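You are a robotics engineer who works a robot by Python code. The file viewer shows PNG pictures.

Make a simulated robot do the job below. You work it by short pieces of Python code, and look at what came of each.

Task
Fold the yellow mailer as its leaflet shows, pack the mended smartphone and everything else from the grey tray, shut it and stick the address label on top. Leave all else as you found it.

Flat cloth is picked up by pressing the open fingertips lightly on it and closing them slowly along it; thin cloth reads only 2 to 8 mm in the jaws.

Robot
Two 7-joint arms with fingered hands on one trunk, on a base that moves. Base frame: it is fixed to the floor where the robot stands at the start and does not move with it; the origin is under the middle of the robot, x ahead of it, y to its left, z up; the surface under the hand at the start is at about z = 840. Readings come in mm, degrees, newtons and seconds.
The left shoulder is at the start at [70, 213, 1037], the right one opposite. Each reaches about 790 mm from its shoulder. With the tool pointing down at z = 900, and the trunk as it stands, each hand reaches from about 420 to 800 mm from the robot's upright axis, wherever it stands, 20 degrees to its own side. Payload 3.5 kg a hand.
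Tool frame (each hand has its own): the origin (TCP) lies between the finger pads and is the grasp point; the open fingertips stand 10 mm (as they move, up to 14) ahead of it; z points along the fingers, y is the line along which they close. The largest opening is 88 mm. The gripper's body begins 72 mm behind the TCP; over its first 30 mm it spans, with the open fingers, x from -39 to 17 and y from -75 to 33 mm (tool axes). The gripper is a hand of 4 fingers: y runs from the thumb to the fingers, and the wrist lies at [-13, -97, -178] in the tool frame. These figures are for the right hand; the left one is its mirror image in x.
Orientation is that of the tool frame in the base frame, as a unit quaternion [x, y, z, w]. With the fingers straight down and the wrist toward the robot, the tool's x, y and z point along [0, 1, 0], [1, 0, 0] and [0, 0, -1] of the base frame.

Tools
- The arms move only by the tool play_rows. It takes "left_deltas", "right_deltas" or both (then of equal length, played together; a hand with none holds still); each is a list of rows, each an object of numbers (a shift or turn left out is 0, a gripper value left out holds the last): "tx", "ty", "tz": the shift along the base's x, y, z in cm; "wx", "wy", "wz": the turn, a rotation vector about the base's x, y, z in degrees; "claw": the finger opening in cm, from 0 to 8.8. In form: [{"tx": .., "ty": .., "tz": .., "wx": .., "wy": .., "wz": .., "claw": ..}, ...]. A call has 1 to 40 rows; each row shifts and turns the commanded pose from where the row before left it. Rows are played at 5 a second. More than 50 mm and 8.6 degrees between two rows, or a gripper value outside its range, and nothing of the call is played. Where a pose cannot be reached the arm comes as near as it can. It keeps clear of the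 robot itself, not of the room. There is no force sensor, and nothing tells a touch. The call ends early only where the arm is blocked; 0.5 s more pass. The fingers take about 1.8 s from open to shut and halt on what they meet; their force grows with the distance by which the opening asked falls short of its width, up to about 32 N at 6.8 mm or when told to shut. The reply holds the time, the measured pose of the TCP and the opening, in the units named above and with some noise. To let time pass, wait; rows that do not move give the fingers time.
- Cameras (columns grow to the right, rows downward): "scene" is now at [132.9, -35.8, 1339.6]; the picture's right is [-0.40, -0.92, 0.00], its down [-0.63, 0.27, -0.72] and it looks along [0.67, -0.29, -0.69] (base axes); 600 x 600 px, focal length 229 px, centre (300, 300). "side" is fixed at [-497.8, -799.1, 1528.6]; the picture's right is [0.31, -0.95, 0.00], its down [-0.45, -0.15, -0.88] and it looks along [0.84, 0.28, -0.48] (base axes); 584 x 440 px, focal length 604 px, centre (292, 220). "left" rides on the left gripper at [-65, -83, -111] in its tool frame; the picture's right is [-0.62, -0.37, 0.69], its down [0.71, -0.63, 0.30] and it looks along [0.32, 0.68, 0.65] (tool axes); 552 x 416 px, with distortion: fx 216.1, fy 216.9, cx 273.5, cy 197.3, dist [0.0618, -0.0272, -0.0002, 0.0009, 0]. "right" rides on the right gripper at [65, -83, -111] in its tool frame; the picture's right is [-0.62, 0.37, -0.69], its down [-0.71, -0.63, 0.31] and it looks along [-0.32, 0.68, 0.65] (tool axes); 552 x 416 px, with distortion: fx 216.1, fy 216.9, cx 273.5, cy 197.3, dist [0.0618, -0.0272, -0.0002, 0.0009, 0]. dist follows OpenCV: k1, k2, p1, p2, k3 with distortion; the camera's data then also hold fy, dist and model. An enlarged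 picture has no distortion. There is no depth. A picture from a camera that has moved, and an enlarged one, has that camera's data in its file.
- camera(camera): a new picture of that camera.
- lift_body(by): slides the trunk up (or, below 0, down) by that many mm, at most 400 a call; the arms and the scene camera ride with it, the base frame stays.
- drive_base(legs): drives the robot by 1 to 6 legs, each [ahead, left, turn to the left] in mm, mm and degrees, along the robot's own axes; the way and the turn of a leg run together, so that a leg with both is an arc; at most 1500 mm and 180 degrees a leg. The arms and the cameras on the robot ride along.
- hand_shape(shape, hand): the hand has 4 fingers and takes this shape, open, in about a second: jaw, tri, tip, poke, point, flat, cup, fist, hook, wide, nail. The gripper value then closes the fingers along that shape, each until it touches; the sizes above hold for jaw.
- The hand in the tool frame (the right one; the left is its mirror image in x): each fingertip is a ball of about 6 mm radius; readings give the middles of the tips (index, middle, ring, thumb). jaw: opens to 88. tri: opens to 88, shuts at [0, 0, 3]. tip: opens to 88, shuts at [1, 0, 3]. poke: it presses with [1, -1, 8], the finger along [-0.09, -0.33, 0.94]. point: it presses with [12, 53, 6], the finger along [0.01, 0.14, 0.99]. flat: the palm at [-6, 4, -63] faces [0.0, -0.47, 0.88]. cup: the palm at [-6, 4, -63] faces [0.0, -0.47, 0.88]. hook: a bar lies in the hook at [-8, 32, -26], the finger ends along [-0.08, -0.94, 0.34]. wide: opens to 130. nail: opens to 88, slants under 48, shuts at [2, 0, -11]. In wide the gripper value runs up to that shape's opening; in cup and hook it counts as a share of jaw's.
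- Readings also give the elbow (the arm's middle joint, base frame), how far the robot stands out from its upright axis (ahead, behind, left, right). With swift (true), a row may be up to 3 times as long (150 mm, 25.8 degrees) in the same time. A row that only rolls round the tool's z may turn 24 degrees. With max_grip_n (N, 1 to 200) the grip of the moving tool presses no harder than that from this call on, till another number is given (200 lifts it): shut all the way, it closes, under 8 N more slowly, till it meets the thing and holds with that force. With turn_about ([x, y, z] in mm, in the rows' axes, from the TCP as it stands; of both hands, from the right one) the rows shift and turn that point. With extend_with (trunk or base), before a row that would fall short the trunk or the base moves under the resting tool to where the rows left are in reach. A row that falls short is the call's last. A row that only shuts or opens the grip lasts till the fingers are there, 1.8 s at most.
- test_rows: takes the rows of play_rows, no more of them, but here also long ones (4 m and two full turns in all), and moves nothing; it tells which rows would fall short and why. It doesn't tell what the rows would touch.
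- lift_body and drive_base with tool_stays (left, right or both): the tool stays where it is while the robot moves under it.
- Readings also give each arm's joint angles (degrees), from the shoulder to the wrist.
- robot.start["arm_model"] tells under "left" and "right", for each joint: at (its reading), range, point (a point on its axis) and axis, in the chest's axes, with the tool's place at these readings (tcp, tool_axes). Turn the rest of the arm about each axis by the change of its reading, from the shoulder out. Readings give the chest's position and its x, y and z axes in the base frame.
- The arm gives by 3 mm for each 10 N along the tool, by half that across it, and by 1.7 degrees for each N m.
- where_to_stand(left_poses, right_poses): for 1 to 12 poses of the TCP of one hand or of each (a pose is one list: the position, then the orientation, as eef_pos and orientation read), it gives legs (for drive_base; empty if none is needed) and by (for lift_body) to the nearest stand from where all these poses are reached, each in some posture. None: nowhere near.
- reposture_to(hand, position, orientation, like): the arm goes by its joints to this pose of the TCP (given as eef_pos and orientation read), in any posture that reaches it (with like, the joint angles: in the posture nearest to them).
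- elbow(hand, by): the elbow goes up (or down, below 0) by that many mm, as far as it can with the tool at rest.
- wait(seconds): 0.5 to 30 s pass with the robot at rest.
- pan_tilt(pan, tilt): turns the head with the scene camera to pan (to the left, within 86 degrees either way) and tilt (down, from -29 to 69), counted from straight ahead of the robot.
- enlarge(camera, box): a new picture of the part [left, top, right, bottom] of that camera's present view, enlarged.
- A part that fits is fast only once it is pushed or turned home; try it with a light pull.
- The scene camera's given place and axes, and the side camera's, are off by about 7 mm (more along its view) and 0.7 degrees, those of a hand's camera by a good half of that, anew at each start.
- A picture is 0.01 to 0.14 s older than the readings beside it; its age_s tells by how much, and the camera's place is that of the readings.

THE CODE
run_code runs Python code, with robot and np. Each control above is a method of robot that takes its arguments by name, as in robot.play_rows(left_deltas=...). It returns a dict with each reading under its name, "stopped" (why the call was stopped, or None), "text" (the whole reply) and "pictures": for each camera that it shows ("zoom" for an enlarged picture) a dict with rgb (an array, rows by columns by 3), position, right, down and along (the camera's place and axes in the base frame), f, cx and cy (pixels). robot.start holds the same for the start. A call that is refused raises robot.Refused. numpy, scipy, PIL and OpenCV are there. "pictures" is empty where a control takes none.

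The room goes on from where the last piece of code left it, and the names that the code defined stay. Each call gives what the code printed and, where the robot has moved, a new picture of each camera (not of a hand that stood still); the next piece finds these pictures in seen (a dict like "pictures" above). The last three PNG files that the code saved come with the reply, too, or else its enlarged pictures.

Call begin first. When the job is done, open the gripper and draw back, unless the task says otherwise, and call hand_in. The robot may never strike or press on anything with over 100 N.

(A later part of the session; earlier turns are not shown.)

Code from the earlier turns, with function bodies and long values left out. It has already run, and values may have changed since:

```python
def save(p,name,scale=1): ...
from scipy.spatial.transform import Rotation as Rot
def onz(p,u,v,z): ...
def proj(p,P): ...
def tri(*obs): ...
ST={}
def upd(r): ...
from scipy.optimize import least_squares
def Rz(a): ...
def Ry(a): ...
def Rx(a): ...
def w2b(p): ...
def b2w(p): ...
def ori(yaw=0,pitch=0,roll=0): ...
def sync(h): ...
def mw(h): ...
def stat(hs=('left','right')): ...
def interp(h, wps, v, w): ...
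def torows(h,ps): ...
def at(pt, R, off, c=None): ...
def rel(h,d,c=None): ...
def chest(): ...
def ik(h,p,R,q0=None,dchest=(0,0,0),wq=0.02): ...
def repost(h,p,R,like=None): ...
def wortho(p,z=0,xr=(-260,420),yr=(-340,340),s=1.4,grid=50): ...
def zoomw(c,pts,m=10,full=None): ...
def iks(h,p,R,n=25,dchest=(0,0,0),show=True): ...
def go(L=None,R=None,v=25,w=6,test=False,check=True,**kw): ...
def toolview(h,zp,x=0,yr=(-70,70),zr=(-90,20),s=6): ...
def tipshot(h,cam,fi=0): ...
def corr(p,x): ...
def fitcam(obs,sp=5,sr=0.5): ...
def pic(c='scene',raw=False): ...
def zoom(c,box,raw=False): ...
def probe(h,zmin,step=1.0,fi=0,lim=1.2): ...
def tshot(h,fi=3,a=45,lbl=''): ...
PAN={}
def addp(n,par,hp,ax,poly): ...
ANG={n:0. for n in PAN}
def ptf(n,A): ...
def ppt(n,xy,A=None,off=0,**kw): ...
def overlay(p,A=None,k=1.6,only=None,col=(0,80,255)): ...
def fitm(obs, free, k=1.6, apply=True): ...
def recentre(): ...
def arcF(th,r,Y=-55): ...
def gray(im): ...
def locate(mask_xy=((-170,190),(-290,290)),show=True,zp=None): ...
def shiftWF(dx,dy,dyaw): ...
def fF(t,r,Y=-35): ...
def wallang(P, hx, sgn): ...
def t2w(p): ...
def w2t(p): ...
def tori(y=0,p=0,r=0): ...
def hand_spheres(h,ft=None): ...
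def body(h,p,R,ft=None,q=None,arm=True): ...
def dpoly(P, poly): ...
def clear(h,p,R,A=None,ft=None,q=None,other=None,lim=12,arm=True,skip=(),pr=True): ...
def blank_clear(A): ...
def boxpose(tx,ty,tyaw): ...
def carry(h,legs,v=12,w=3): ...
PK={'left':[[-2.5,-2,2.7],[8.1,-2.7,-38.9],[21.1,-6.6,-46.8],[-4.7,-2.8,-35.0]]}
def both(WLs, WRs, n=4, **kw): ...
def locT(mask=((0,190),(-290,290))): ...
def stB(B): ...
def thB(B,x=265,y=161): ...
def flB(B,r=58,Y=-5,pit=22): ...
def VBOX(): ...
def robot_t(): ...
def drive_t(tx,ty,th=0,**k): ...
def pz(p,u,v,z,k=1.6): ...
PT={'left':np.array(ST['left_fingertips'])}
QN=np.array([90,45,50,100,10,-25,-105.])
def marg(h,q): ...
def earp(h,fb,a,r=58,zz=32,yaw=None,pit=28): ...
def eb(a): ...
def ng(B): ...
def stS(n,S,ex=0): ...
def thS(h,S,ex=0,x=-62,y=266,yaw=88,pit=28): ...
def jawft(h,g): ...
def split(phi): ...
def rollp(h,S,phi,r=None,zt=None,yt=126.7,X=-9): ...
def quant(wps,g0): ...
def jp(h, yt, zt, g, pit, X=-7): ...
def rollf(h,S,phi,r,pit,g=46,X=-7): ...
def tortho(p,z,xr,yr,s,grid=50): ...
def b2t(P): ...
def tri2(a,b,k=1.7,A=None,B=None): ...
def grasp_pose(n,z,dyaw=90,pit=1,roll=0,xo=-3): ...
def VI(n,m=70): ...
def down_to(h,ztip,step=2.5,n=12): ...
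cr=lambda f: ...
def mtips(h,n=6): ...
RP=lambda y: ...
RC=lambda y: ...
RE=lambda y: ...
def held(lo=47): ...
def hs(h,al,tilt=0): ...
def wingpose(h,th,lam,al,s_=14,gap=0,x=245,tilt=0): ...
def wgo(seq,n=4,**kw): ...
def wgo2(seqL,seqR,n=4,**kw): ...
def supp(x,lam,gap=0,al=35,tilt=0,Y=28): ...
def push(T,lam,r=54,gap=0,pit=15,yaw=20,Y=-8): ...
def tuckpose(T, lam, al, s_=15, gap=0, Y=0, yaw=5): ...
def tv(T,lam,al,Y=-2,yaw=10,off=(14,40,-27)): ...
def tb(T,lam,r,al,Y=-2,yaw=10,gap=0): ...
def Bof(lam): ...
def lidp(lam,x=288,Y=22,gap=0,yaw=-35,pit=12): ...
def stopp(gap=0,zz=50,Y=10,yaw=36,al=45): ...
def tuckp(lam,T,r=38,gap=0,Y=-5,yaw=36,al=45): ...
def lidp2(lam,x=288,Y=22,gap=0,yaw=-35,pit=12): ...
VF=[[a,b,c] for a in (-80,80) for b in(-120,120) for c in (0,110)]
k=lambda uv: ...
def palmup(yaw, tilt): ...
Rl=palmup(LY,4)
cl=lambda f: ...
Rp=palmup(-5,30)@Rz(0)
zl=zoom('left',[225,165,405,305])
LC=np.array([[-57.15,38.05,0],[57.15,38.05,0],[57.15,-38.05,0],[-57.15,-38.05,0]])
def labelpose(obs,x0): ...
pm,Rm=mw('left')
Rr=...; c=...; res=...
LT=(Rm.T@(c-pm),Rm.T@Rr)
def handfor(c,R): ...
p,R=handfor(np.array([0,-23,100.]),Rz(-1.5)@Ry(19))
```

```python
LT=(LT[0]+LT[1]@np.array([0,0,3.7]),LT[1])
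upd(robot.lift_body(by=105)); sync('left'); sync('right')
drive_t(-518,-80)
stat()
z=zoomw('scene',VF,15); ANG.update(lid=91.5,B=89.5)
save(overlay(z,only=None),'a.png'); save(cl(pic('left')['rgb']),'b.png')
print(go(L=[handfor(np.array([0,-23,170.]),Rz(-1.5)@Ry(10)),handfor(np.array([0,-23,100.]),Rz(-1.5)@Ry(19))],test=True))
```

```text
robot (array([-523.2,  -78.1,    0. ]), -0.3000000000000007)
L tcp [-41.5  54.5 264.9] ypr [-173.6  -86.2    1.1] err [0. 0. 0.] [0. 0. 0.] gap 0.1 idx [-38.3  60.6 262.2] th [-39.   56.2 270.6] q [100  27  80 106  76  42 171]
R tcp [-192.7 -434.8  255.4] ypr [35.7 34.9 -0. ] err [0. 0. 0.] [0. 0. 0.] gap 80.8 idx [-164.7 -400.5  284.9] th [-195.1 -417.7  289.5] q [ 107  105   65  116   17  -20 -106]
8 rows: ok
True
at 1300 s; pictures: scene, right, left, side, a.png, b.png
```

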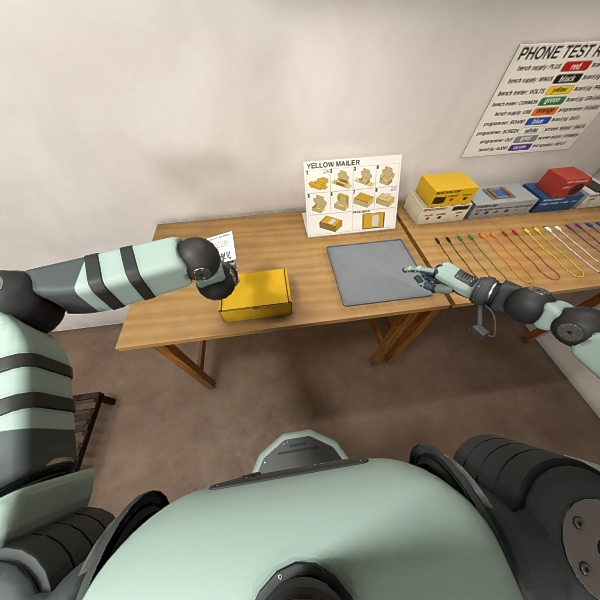

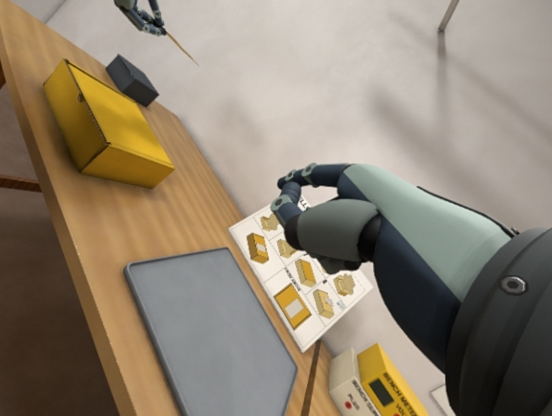

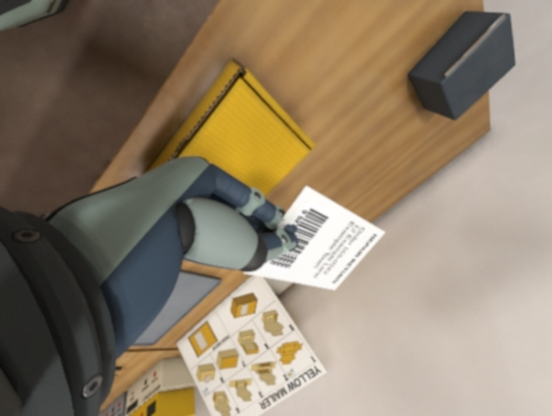

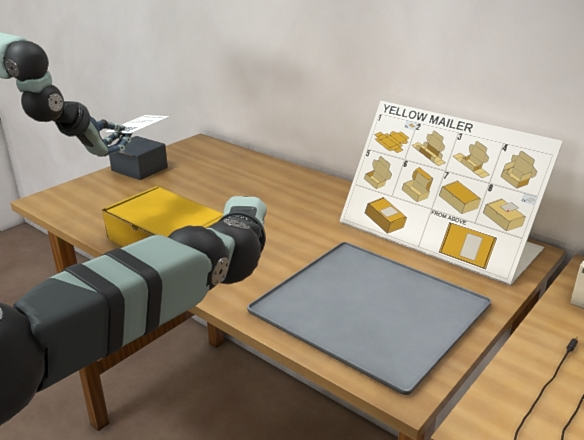

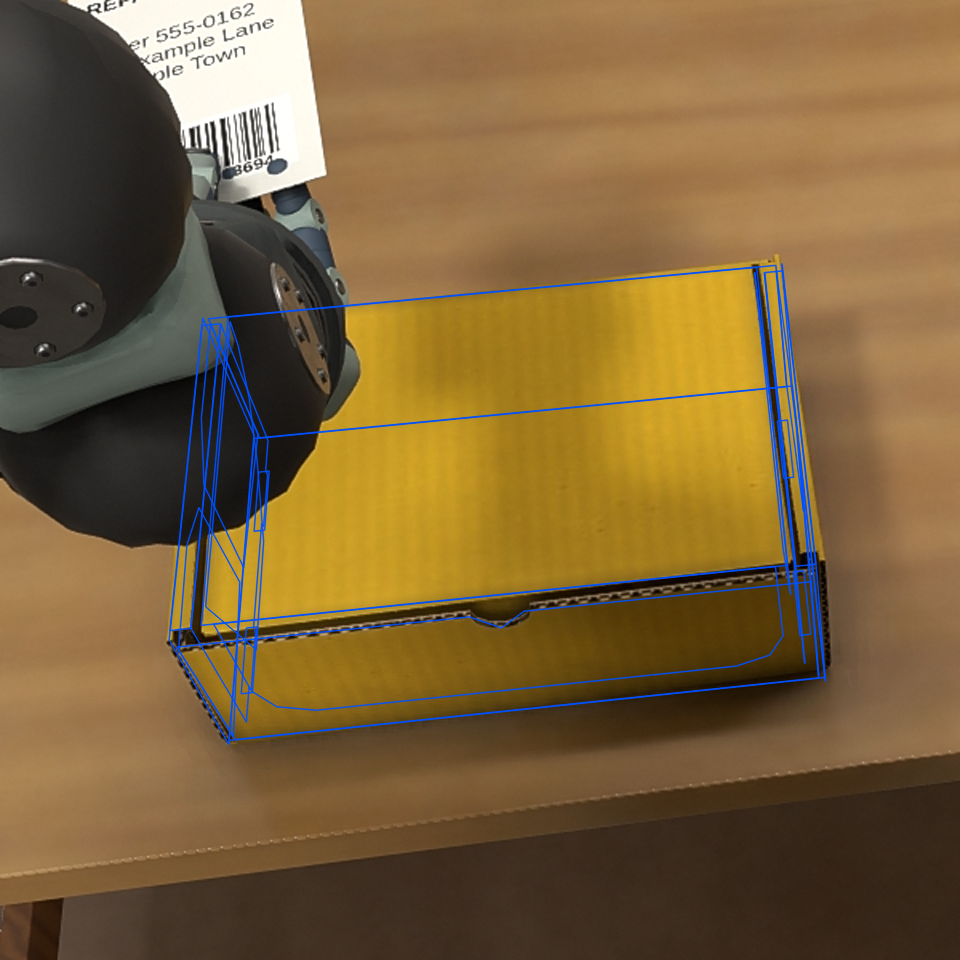

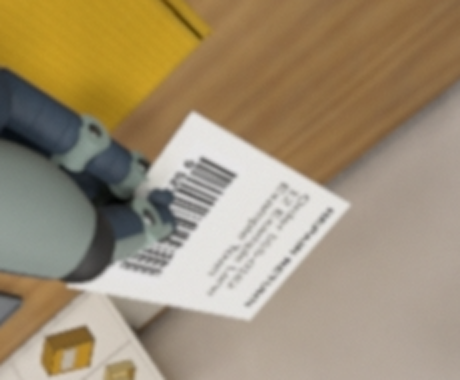

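```python
fitm([(z,'F',(-152.3,116),(177,648)),(z,'F',(-152.3,-116),(814,571)),(z,'F',(-76.2,116,-1.5),(233,743)),(z,'F',(-76.2,-116,-1.5),(821,670)),(z,'lid',(303,108,-1.5),(202,638)),(z,'lid',(303,-108,-1.5),(790,566)),(z,'lid',(156,-108,-1.5),(752,265))],['dx','dy','dyaw','lid','B'])
recentre()
print([ppt('lid',(x,-20),off=-1.5).round(1) for x in (154.3,230,303)], ppt('F',(-152.3,-20)).round(1))
def lay(tilt,gap,X=58,Y=-20,yaw=0,roll=0):
    R=Rz(yaw)@Ry(tilt)@Rx(roll); far=np.array([X,Y,80.8+gap]); return handfor(far-R@np.array([57.15,0,0]),R)
b=lay(20,20); clear('left',*lay(20,0),ft=np.array(ST['left_fingertips']),lim=20)
go(L=[(b[0]+[0,0,50],b[1])],v=12,w=3); go(L=[b],v=8)
stat(('left',))
zl=zoom('left',[190,100,470,330]); save(zl,'a.png',1.6)
z=zoomw('scene',VF,15); save(z,'b.png',1.6)
save(zoomw('side',VF,15),'c.png',1.5)
```

```text
{'dx': 2.1, 'dy': -1.9, 'dyaw': -0.3, 'lid': 90.3, 'B': 92.1} res [ 0.9 -0.3 -1.6 -0.1  2.3  0.3 -1.   0.6  1.1 -0.7 -0.6  0.1 -1.2  1.1]
WF [ 525.6 -162.3  840. ] -21.6
[array([ 73.2, -20. ,  81. ]), array([ -2.4, -20. ,  77.8]), array([-75.3, -20. ,  74.7])] [-80.5 -20.   77.5]
[-41. -21. 116.] ik0 [ 88   8  75  75  68  26 148] [(15, 'F', 'ringPIP'), (18, 'lid', 'ringPIP'), (20, 'T', 'ringPIP')]
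L tcp [-41.1 -20.4 136.2] ypr [157.3 -63.2 -19.2] err [-0.5  0.6  0.6] [ 0.3 -0.   0. ] gap 0.1 idx [-38.  -14.7 134.1] th [-37.1 -21.6 139.6] q [ 93   8  72  78  68  22 152]
at 1304 s; pictures: scene, left, side, a.png, b.png, c.png
```

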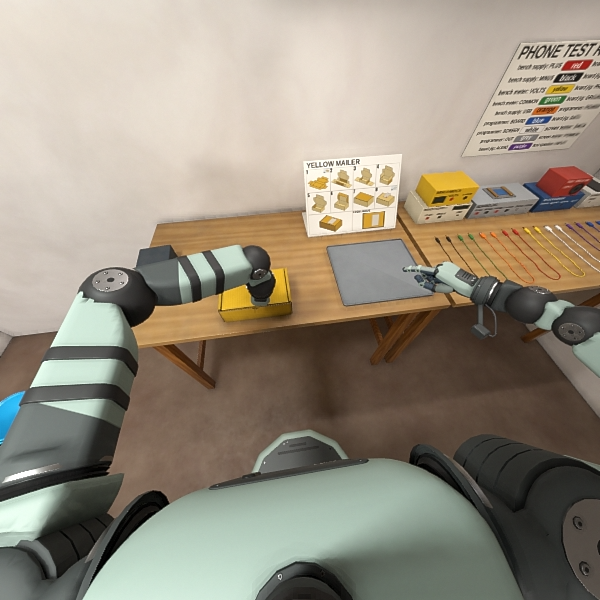

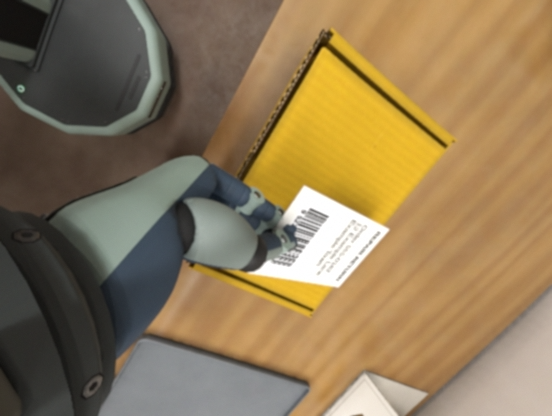

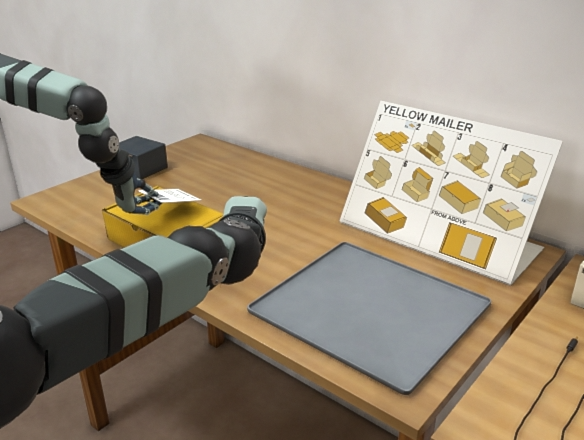

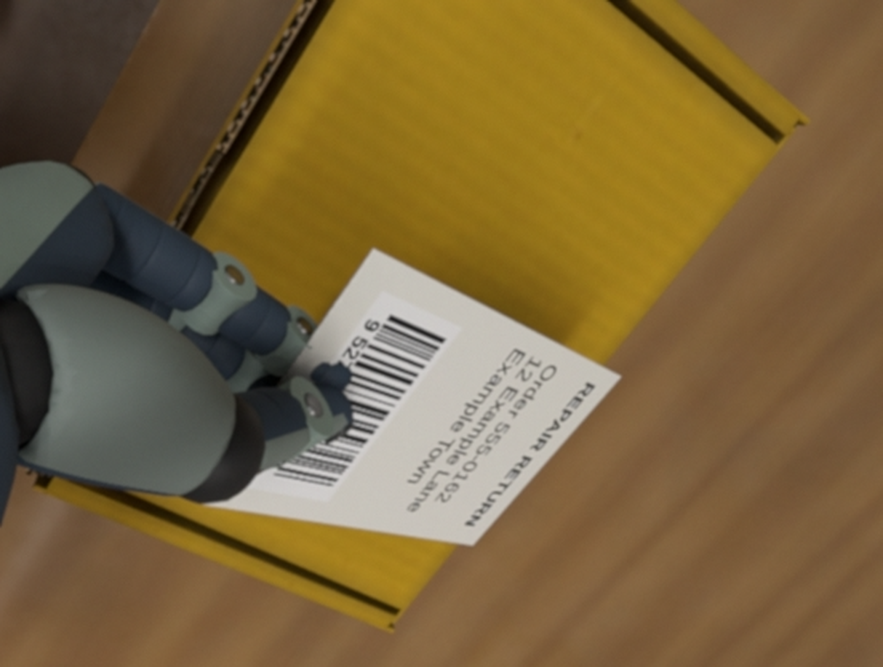

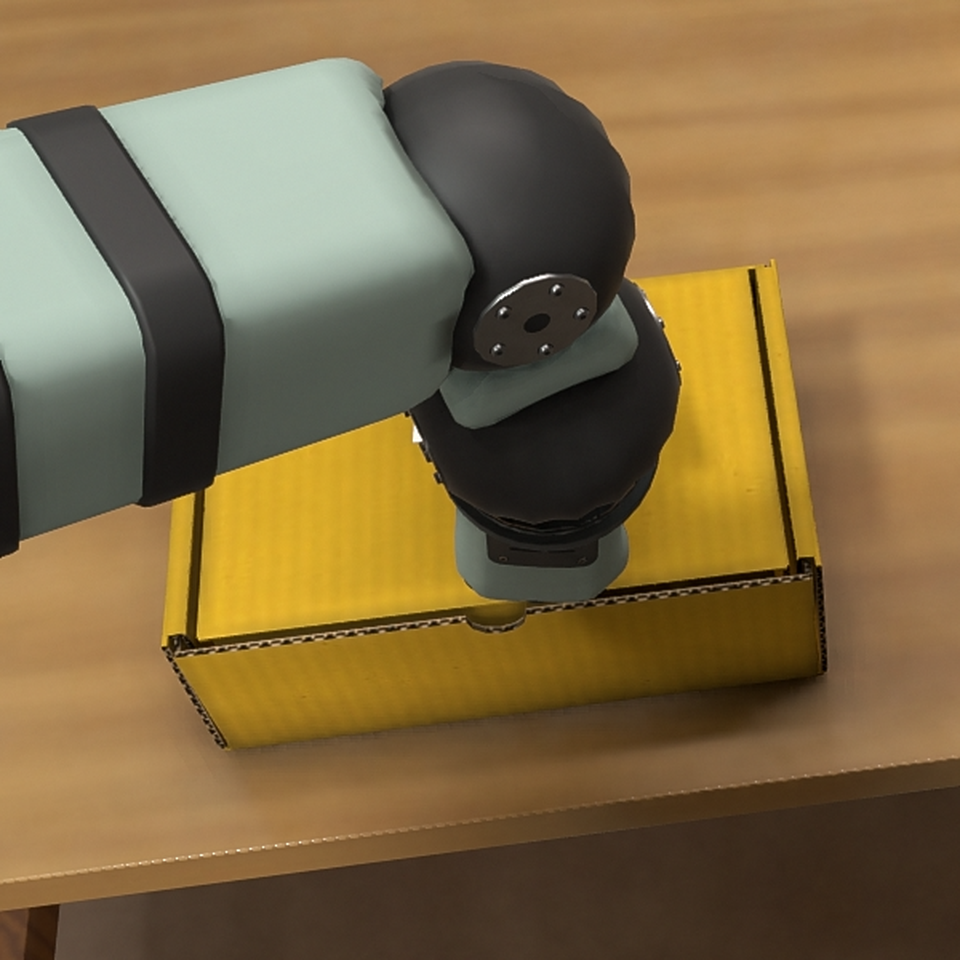

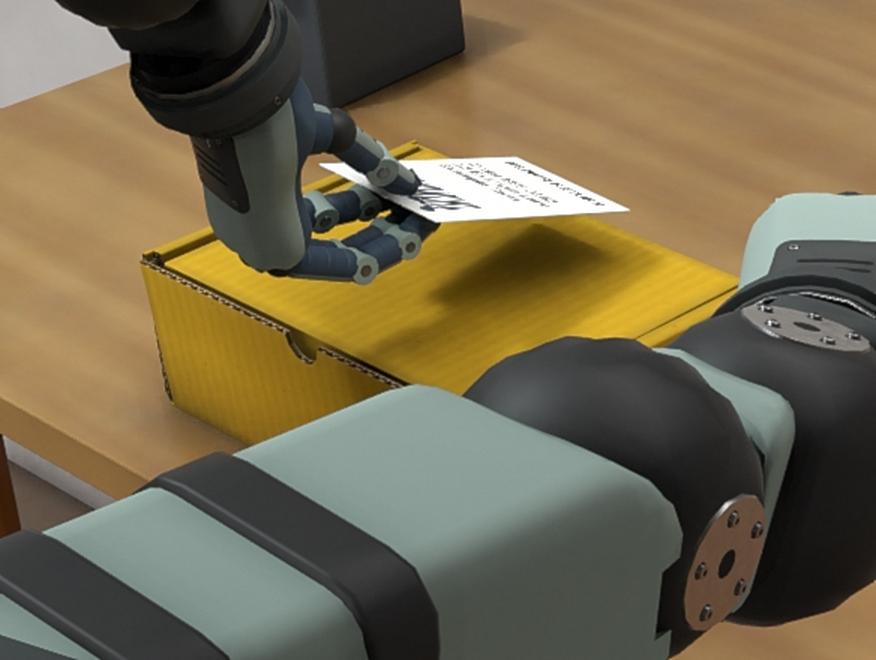

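```python
stat()
import inspect
pl=pic('left'); ps=pic('side'); pr=pic('right')
save(pl['rgb'],'a.png',1.6); save(ps['rgb'],'b.png',1.6); save(pr['rgb'],'c.png',1.6)
```

```text
L tcp [-41.1 -20.4 136.2] ypr [157.3 -63.2 -19.2] err [-0.5  0.6  0.6] [ 0.3 -0.   0. ] gap 0.1 idx [-38.  -14.7 134.1] th [-37.1 -21.6 139.6] q [ 93   8  72  78  68  22 152]
R tcp [-192.4 -434.1  255.4] ypr [35.9 34.9  0.2] err [ 0.1 -0.2  0. ] [0.1 0.1 0. ] gap 80.8 idx [-164.7 -399.7  284.9] th [-194.9 -417.1  289.6] q [ 107  105   65  116   17  -20 -106]
at 1304 s; pictures: a.png, b.png, c.png
```

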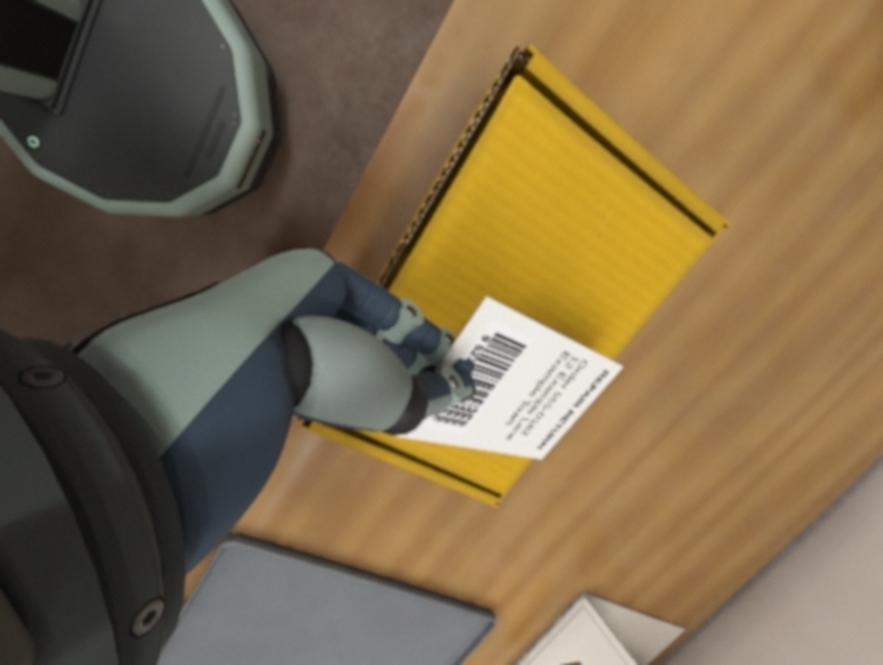

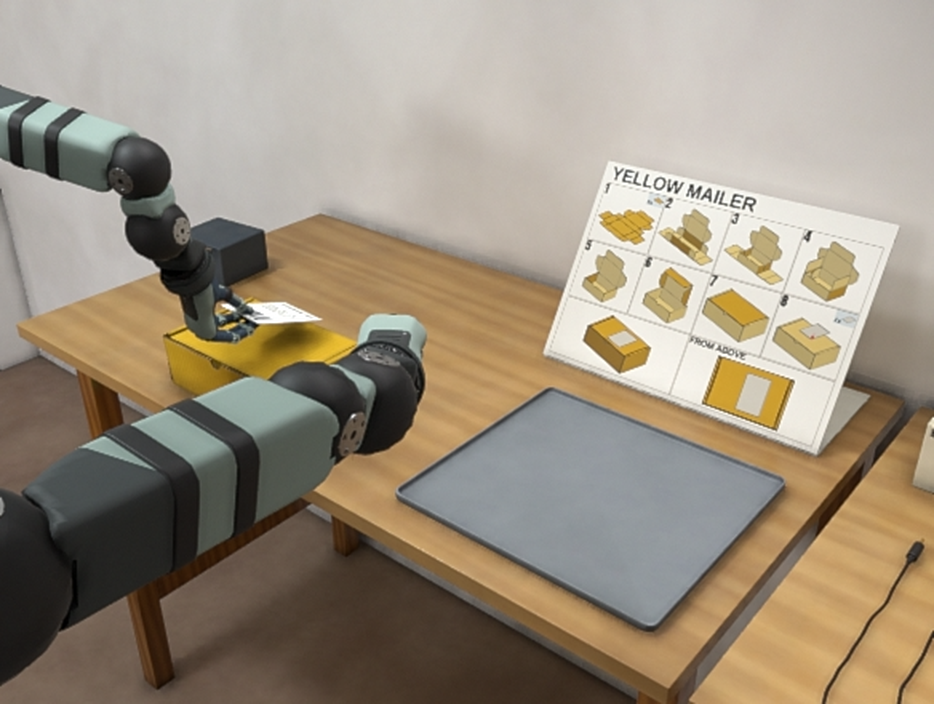

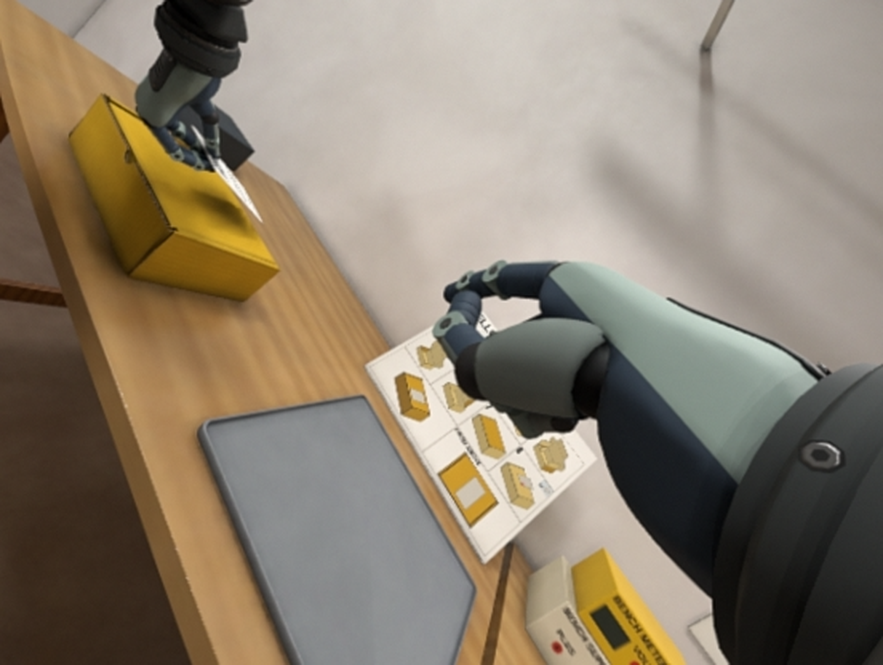

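```python
zs=zoom('side',[335,150,565,295]); save(zs['rgb'],'a.png',1.8)
zr=zoom('right',[30,30,200,200]); save(zr['rgb'],'b.png',1.8)
zl=zoomw('left',np.array([[-80,-112,80],[-80,112,80],[80,-112,80],[80,112,80]]),8); save(zl['rgb'],'c.png',1.6)
print(zs['rgb'].shape,zr['rgb'].shape,zl['rgb'].shape)
print(LT, LC)
```

```text
(440, 584, 3) (417, 552, 3) (417, 552, 3)
(array([-3. , -4.9, 47.1]), array([[-0. , -1. , -0.2],
       [-0.1,  0.2, -1. ],
       [ 1. , -0. , -0.1]])) [[-57.1  38.    0. ]
 [ 57.1  38.    0. ]
 [ 57.1 -38.    0. ]
 [-57.1 -38.    0. ]]
at 1304 s; pictures: a.png, b.png, c.png
```

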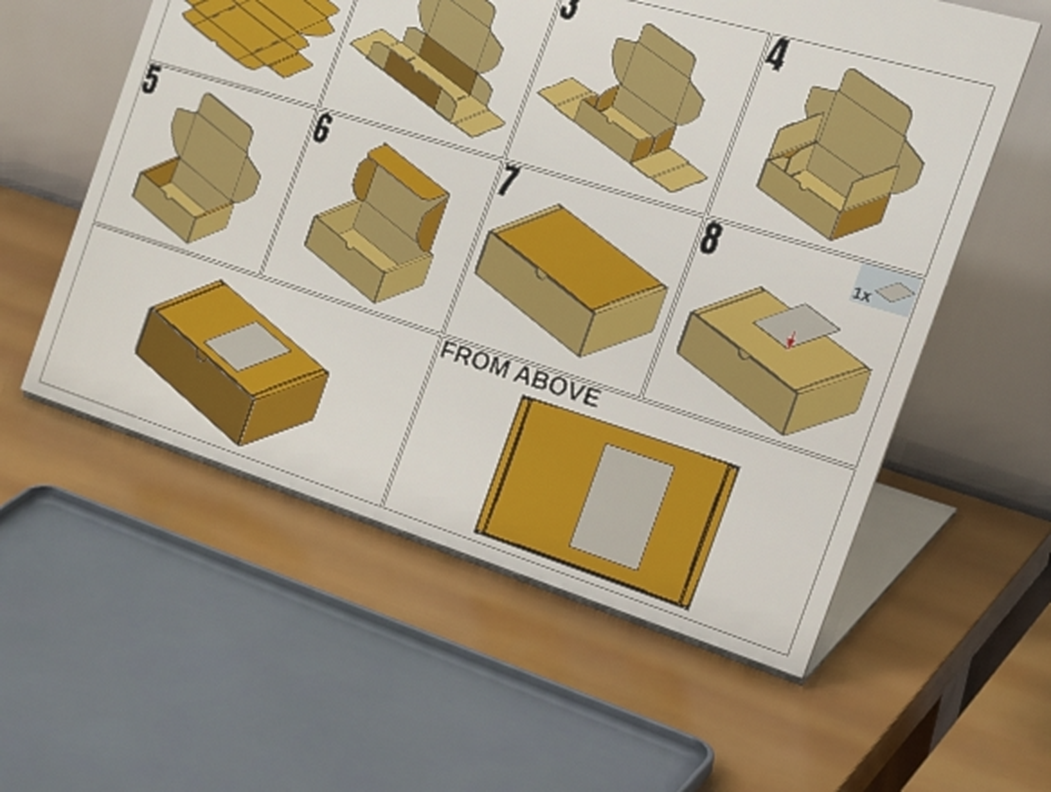

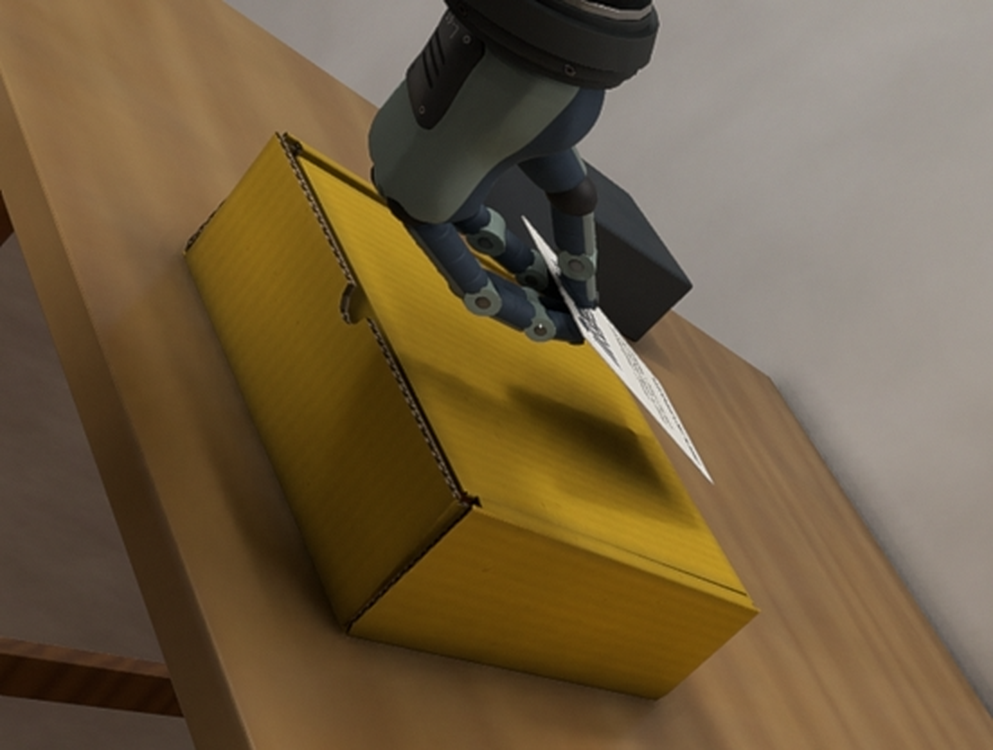

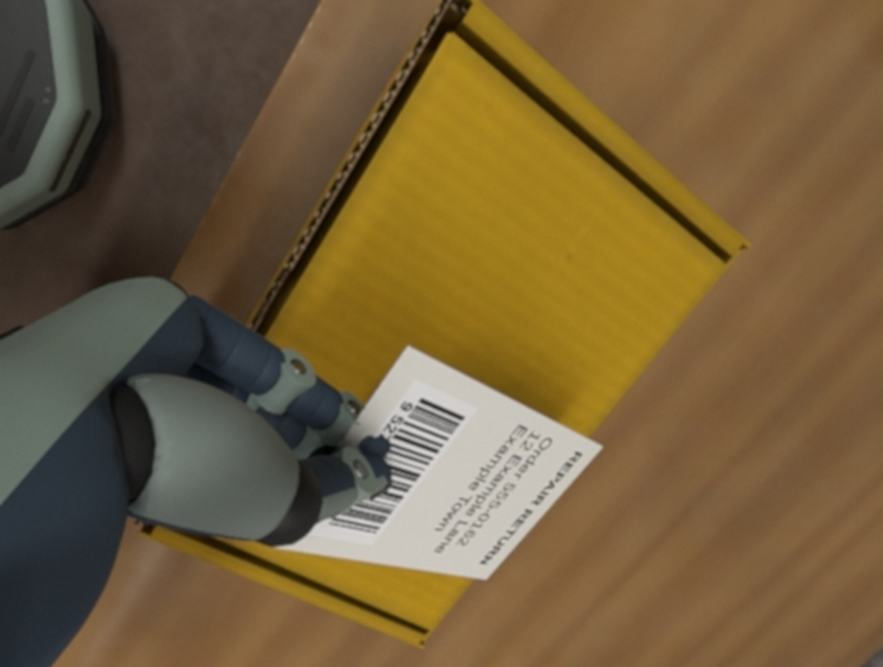

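```python
s=1.6/1.8
p,R=mw('left'); c0=p+R@LT[0]; R0l=R@LT[1]
x0=np.r_[c0,Rot.from_matrix(R0l).as_rotvec()]
print('nominal',(LC@R0l.T+c0).round(1))
obsL=[(zl,0,(408,346),1),(zl,1,(603,446),1),(zl,2,(487,580),1)]
obsR=[(zr,0,(523*s,215*s),1),(zr,2,(713*s,484*s),1)]
for o in (obsL,obsL+obsR):
    c,Rl,res=labelpose(o,x0); print(c.round(1),Rot.from_matrix(Rl).as_euler('ZYX',degrees=True).round(1),res.round(1)); print((LC@Rl.T+c).round(1))
# box corners seen in these pictures
for uv in [(749,246),(425,647),(143,531),(472,0)]:
    print('L',b2w(onz(zl,k(uv),840+81)).round(1),b2w(onz(zl,k(uv),840+78)).round(1))
for uv in [(759,611),(474,505),(278,133)]:
    print('R',b2w(onz(zr,k((uv[0]*s,uv[1]*s)),840+81)).round(1),b2w(onz(zr,k((uv[0]*s,uv[1]*s)),840+78)).round(1))
for uv in [(657,699),(348,633),(184,254)]:
    print('Rb',b2w(onz(zr,k((uv[0]*s,uv[1]*s)),840)).round(1))
print(b2w(tri([(zl,k((425,647))),(zr,k((759*s,611*s)))])) if False else '')
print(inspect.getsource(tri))
```

```text
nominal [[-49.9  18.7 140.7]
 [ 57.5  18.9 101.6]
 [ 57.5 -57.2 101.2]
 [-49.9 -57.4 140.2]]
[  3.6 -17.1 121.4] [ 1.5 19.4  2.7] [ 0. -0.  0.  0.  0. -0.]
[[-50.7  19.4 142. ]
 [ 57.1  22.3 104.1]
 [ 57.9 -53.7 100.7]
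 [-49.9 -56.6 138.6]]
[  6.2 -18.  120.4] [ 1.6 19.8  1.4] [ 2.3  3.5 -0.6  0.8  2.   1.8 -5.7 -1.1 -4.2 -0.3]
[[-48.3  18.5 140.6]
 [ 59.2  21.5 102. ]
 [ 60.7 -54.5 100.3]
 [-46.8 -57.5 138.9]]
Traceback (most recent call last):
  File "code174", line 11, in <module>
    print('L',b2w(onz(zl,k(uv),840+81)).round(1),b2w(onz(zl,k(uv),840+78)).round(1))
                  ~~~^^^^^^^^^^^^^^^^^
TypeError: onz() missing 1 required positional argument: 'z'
at 1304 s; pictures: none, as the robot has not moved
```

```python
for uv in [(749,246),(425,647),(143,531),(472,0)]:
    print('L',b2w(onz(zl,*k(uv),840+81)).round(1),b2w(onz(zl,*k(uv),840+78)).round(1))
for uv in [(759,611),(474,505),(278,133)]:
    print('R',b2w(onz(zr,*k((uv[0]*s,uv[1]*s)),840+81)).round(1),b2w(onz(zr,*k((uv[0]*s,uv[1]*s)),840+78)).round(1))
for uv in [(657,699),(348,633),(184,254)]:
    print('Rb',b2w(onz(zr,*k((uv[0]*s,uv[1]*s)),840)).round(1))
print(PK,PT)
```

```text
L [ 72.  120.6  81. ] [ 74.7 122.   78. ]
L [  73.1 -112.    81. ] [  75.9 -114.3   78. ]
L [ -78.7 -111.9   81. ] [ -78.4 -114.2   78. ]
L [-76.2 120.3  81. ] [-75.8 121.7  78. ]
R [  78.5 -123.6   81. ] [  84.2 -119.    78. ]
R [ -74.7 -123.5   81. ] [ -71.1 -118.8   78. ]
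R [-83.1 105.5  81. ] [-79.6 113.3  78. ]
Rb [  83.5 -118.4    0. ]
Rb [ -70.1 -119.9    0. ]
Rb [-73.8 117.    0. ]
{'left': [[-2.5, -2, 2.7], [8.1, -2.7, -38.9], [21.1, -6.6, -46.8], [-4.7, -2.8, -35.0]], 'right': [[2.5, -2.0, 2.7], [-8.1, -2.7, -38.9], [-21.1, -6.6, -46.8], [4.7, -2.8, -35.0]]} {'left': array([[-11.4,  53.3,   0.4],
       [  8.5,  -6.5, -42.9],
       [ 21.7,  -9.3, -47.7],
       [-15.4,  28.8, -23.1]]), 'right': array([[ 12.5,  52.3,   0.1],
       [ -8. ,  -6.1, -48.1],
       [-21.1,  -8.1, -52.8],
       [ 14.4,  25.9, -23.1]])}
at 1304 s; pictures: none, as the robot has not moved
```

```python
print(ANG)
Lp=lay(19,0,X=56)
for yaw in (30,45,60,75,90):
    for pit in (10,20,30):
        R=ori(yaw,pit); p=at((48,-20,91),R,PK['right'][0])[0]
        print(yaw,pit,end=' '); clear('right',p,R,ft=PK['right'],q=np.array([76,1,71,45,11,12,-77.]),other=Lp,lim=5)
```

```text
{'bot': 0.0, 'F': np.float64(86.7307250671908), 'B': np.float64(92.12388889264787), 'lid': np.float64(90.30905642943218), 'T': 91, 'Fel': 89, 'Bel': 89, 'Wl': 89, 'Sl': 90, 'Pl': 90, 'Il': 90, 'Fer': 89, 'Ber': 89, 'Wr': 89, 'Sr': 90, 'Pr': 90, 'Ir': 90, 'dx': 0.0, 'dy': 0.0, 'dyaw': 0.0}
30 10 [ 51. -21.  94.] ik0 [ 80 -10  68  23  26  -4 -74] [(5, 'OTHER thenar2', 'cam')]
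30 20 [ 50. -22.  94.] ik0 [ 78   1  71  45  13  11 -77] [(-19, 'OTHER thenar', 'cam')]
30 30 [ 50. -22.  94.] ik0 [ 74   6  69  51  -3  17 -81] [(-21, 'OTHER thenar', 'cam')]
45 10 [ 51. -21.  94.] ik3 [ 78 -14  33  11   1 -29 -51] [(13, 'OTHER thenar2', 'cam')]
45 20 [ 50. -21.  94.] ik0 [ 77  -1  67  32   8 -11 -84] [(8, 'OTHER thenar2', 'cam')]
45 30 [ 50. -21.  94.] ik0 [ 73   4  68  40  -5  -7 -86] [(5, 'OTHER palm', 'cam')]
60 10 [ 51. -20.  94.] ik21 [ 77 -11  42  11   0 -37 -69] [(32, 'OTHER flange', 'cam')]
60 20 [ 51. -20.  94.] ik12 [ 74  -8  58  11   0 -36 -83] [(38, 'OTHER palm', 'cam')]
60 30 [ 50. -21.  94.] ik9 [ 69  -6  75  11   0 -37 -98] []
75 10 [ 51. -19.  94.] ik42 [ 78 -10  46  11   0 -46 -83] []
75 20 [ 51. -20.  94.] ik38 [ 74  -7  59  11   0 -46 -93] []
75 30 [ 51. -20.  94.] ik38 [  71   -5   72   11    0  -48 -102] []
90 10 [ 50. -18.  94.] ik64 [ 78  -9  47  11   0 -54 -94] []
90 20 [ 50. -19.  94.] ik65 [  75   -7   58   11    0  -55 -101] []
90 30 [ 50. -20.  94.] ik69 [  72   -4   68   11    0  -57 -107] []
at 1304 s; pictures: none, as the robot has not moved
```

```python
c2,r2,n2,_,_=body('left',Lp[0],Lp[1],None,np.array([93,8,72,78,68,22,152.]))
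res=[]
for yaw in (0,15,30,45,60):
  for pit in (0,10,20,30):
    for roll in (-35,-25,-15,0,15,25):
        R=ori(yaw,pit,roll); p=at((49,-32,90),R,PK['right'][0])[0]
        c,r,n,q,e=body('right',p,R,PK['right'],np.array([76,1,71,45,11,12,-77.]))
        d=np.linalg.norm(c[:,None]-c2,axis=2)-r[:,None]-r2
        over=(np.abs(c[:,0])<100)&(np.abs(c[:,1])<140); zz=np.sort((c[:,2]-r)[over])
        if e<1: res.append((round(d.min()),yaw,pit,roll,np.round(q).astype(int),round(marg('right',q)) if True else 0,zz[:4].round()))
res.sort(key=lambda t:-t[0])
for x in res[:25]: print(x)
```

```text
(35, 0, 0, 25, array([ 77,  -9,  81,  18,  32,  -2, -51]), 14, array([ 84., 100., 102., 105.]))
(33, 30, 30, 25, array([ 66,   0,  82,  20,  -3, -27, -79]), 18, array([ 84.,  98., 102., 104.]))
(24, 15, 10, 25, array([ 75,  -1,  81,  29,  20,  -8, -64]), 22, array([ 84., 102., 105., 107.]))
(23, 60, 30, -15, array([ 75,   6,  62,  41, -11,  -8, -96]), 29, array([ 84.,  98., 104., 104.]))
(21, 0, 10, 25, array([ 73,   4,  87,  44,  21,  17, -56]), 27, array([ 84., 102., 105., 107.]))
(20, 15, 10, 15, array([ 77,  -2,  79,  33,  25,   3, -66]), 21, array([ 84., 102., 111., 112.]))
(19, 60, 20, -15, array([ 79,   2,  60,  39,   2, -10, -94]), 25, array([ 84., 103., 105., 113.]))
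(18, 30, 20, 15, array([ 75,   3,  75,  34,   9, -10, -75]), 26, array([ 84., 104., 106., 113.]))
(16, 60, 10, -15, array([ 81,  -7,  55,  27,  13, -17, -91]), 16, array([ 84., 102., 111., 119.]))
(15, 45, 20, 0, array([ 77,   1,  67,  34,   8, -11, -84]), 24, array([ 84., 104., 106., 115.]))
(14, 15, 20, 25, array([ 71,   7,  81,  43,   7,   2, -67]), 30, array([ 84., 103., 104., 108.]))
(14, 45, 30, 0, array([ 73,   6,  68,  41,  -5,  -7, -87]), 29, array([ 84., 100., 104., 106.]))
(12, 30, 30, 15, array([ 70,   7,  75,  41,  -5,  -6, -78]), 30, array([ 84.,  99., 104., 104.]))
(6, 60, 30, -25, array([  76,    6,   57,   50,  -14,    7, -100]), 29, array([ 84.,  96., 102., 102.]))
(4, 30, 10, 0, array([ 80,  -7,  70,  28,  26,  -2, -75]), 16, array([ 84., 103., 112., 119.]))
(3, 15, 30, 25, array([ 67,   9,  78,  47,  -8,   4, -72]), 32, array([ 84.,  98., 102., 104.]))
(3, 60, 20, -25, array([ 81,   3,  57,  49,  -1,   6, -97]), 26, array([ 84., 102., 103., 110.]))
(2, 15, 10, 0, array([ 79,  -9,  77,  30,  32,  15, -70]), 14, array([ 84., 103., 112., 119.]))
(1, 0, 10, 15, array([ 75,  -2,  86,  39,  28,  23, -58]), 21, array([ 84., 102., 111., 112.]))
(0, 60, 10, -25, array([ 84,  -3,  56,  42,  12,   1, -96]), 20, array([ 84., 100., 109., 117.]))
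(-1, 0, 20, 25, array([ 70,   8,  83,  53,   7,  24, -62]), 31, array([ 84., 103., 104., 108.]))
(-2, 60, 0, -25, array([ 83, -15,  46,  23,  21, -13, -91]), 8, array([ 84.,  99., 113., 113.]))
(-2, 60, 30, -35, array([  77,    4,   52,   53,  -18,   21, -102]), 27, array([ 84.,  93.,  98., 101.]))
(-3, 15, 20, 15, array([ 74,   6,  78,  48,  11,  14, -68]), 29, array([ 84., 104., 106., 113.]))
(-7, 0, 0, 15, array([ 81, -19,  30,  14,  23, -21, -10]), 4, array([ 84., 101., 108., 111.]))
at 1304 s; pictures: none, as the robot has not moved
```

```python
RP=ori(12,6,25); qp=np.array([76,-2,81,26,24,-6,-60.])
for pt in [(0,-280,200),(30,-180,160),(49,-100,140),(49,-38,125),(49,-38,90)]:
    p=at(pt,RP,PK['right'][0])[0]; clear('right',p,RP,ft=PK['right'],q=qp,other=Lp,lim=5,skip=tuple(PAN))
upd(robot.hand_shape(shape='poke',hand='right')); sync('right')
p=at((0,-280,200),RP,PK['right'][0])[0]
q,e,_=ik('right',p,RP,qp); print(q.round(),e)
repost('right',p,RP,like=q); stat()
```

```text
[   3. -283.  202.] ik0 [ 89  46  85  73  36  -9 -63] []
[  33. -183.  162.] ik0 [ 84  30  84  63  31  -4 -60] []
[  52. -103.  142.] ik0 [ 82  14  83  47  30  -4 -59] []
[ 52. -41. 127.] ik0 [ 80   2  83  35  29  -4 -59] [(34, 'OTHER flange', 'cam')]
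[ 52. -41.  92.] ik0 [ 76  -3  80  25  25  -8 -61] [(30, 'OTHER flange', 'cam')]
[ 89.  46.  85.  73.  36.  -9. -63.] 0.013451597660328723
L tcp [-41.7 -20.4 136.4] ypr [157.3 -63.2 -19.2] err [-1.   0.7  0.8] [ 0.3 -0.   0. ] gap 0.1 idx [-38.6 -14.7 134.3] th [-36.9 -21.  140.1] q [ 93   8  72  78  68  22 152]
R tcp [   3.3 -284.   201.4] ypr [12.1  6.1 24.8] err [0. 0. 0.] [0. 0. 0.] gap 0.1 idx [   2.4 -281.5  200.7] th [  -0.4 -294.7  234.8] q [ 93  46  78  74  31 -11 -60]
at 1308 s; pictures: scene, right, side
```

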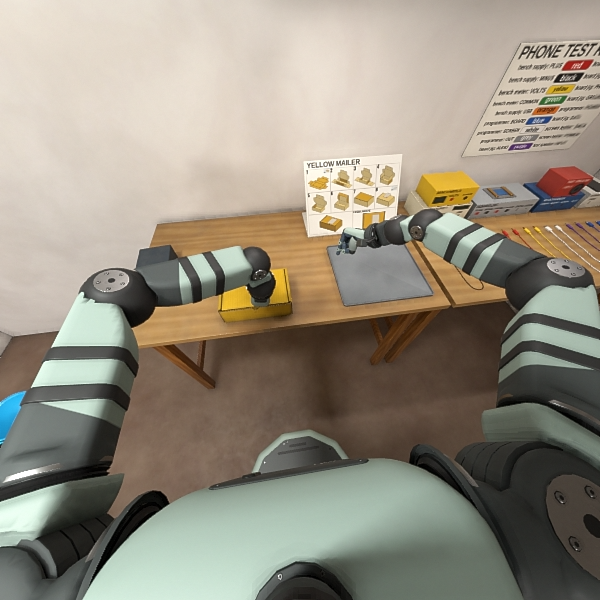

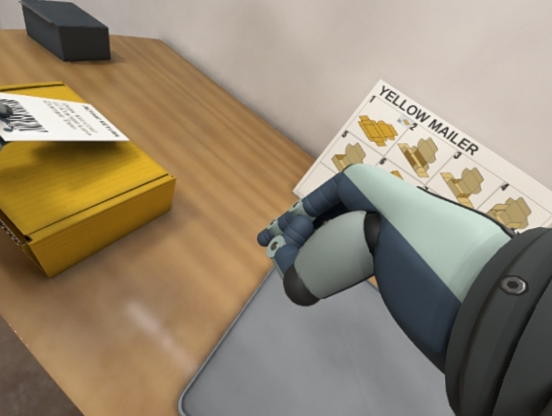

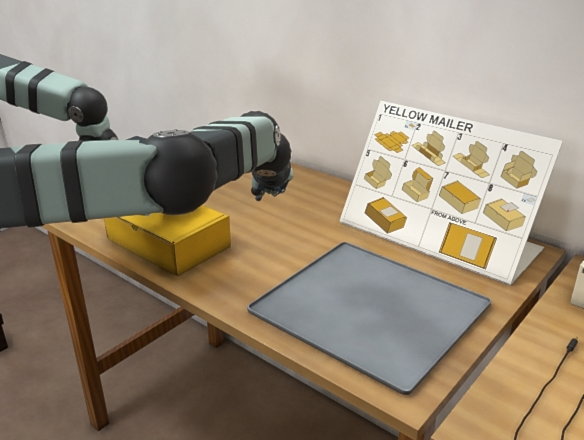

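```python
go(R=[at((40,-150,150),RP,PK['right'][0])],v=20)
go(L=[lay(19,5,X=56,Y=-20,yaw=-1.5,roll=-1.5)],v=4,w=1)
stat()
zr=zoomw('right',np.array([[-85,-115,80],[-85,60,80],[80,-115,80],[80,60,80],[-60,0,140]]),8); save(zr['rgb'],'a.png',1.6)
zl=zoomw('left',np.array([[-80,-112,80],[-80,112,80],[80,-112,80],[80,112,80]]),8); save(zl['rgb'],'b.png',1.6)
```

```text
L tcp [-41.4 -19.2 118.8] ypr [158.4 -64.6 -17.1] err [ 1.8 -0.7 -0.1] [0.3 0.1 0.2] gap 0.1 idx [-38.2 -13.7 116.6] th [-36.7 -19.8 122.6] q [ 91  10  71  80  64  25 151]
R tcp [  43.6 -152.8  152.7] ypr [11.9  5.8 25.2] err [1.1 0.2 1.1] [ 0.1  0.3 -0.1] gap 0.1 idx [  42.7 -150.2  152.1] th [  40.1 -163.7  186.1] q [ 86  24  78  58  27  -5 -55]
at 1312 s; pictures: scene, right, left, side, a.png, b.png
```

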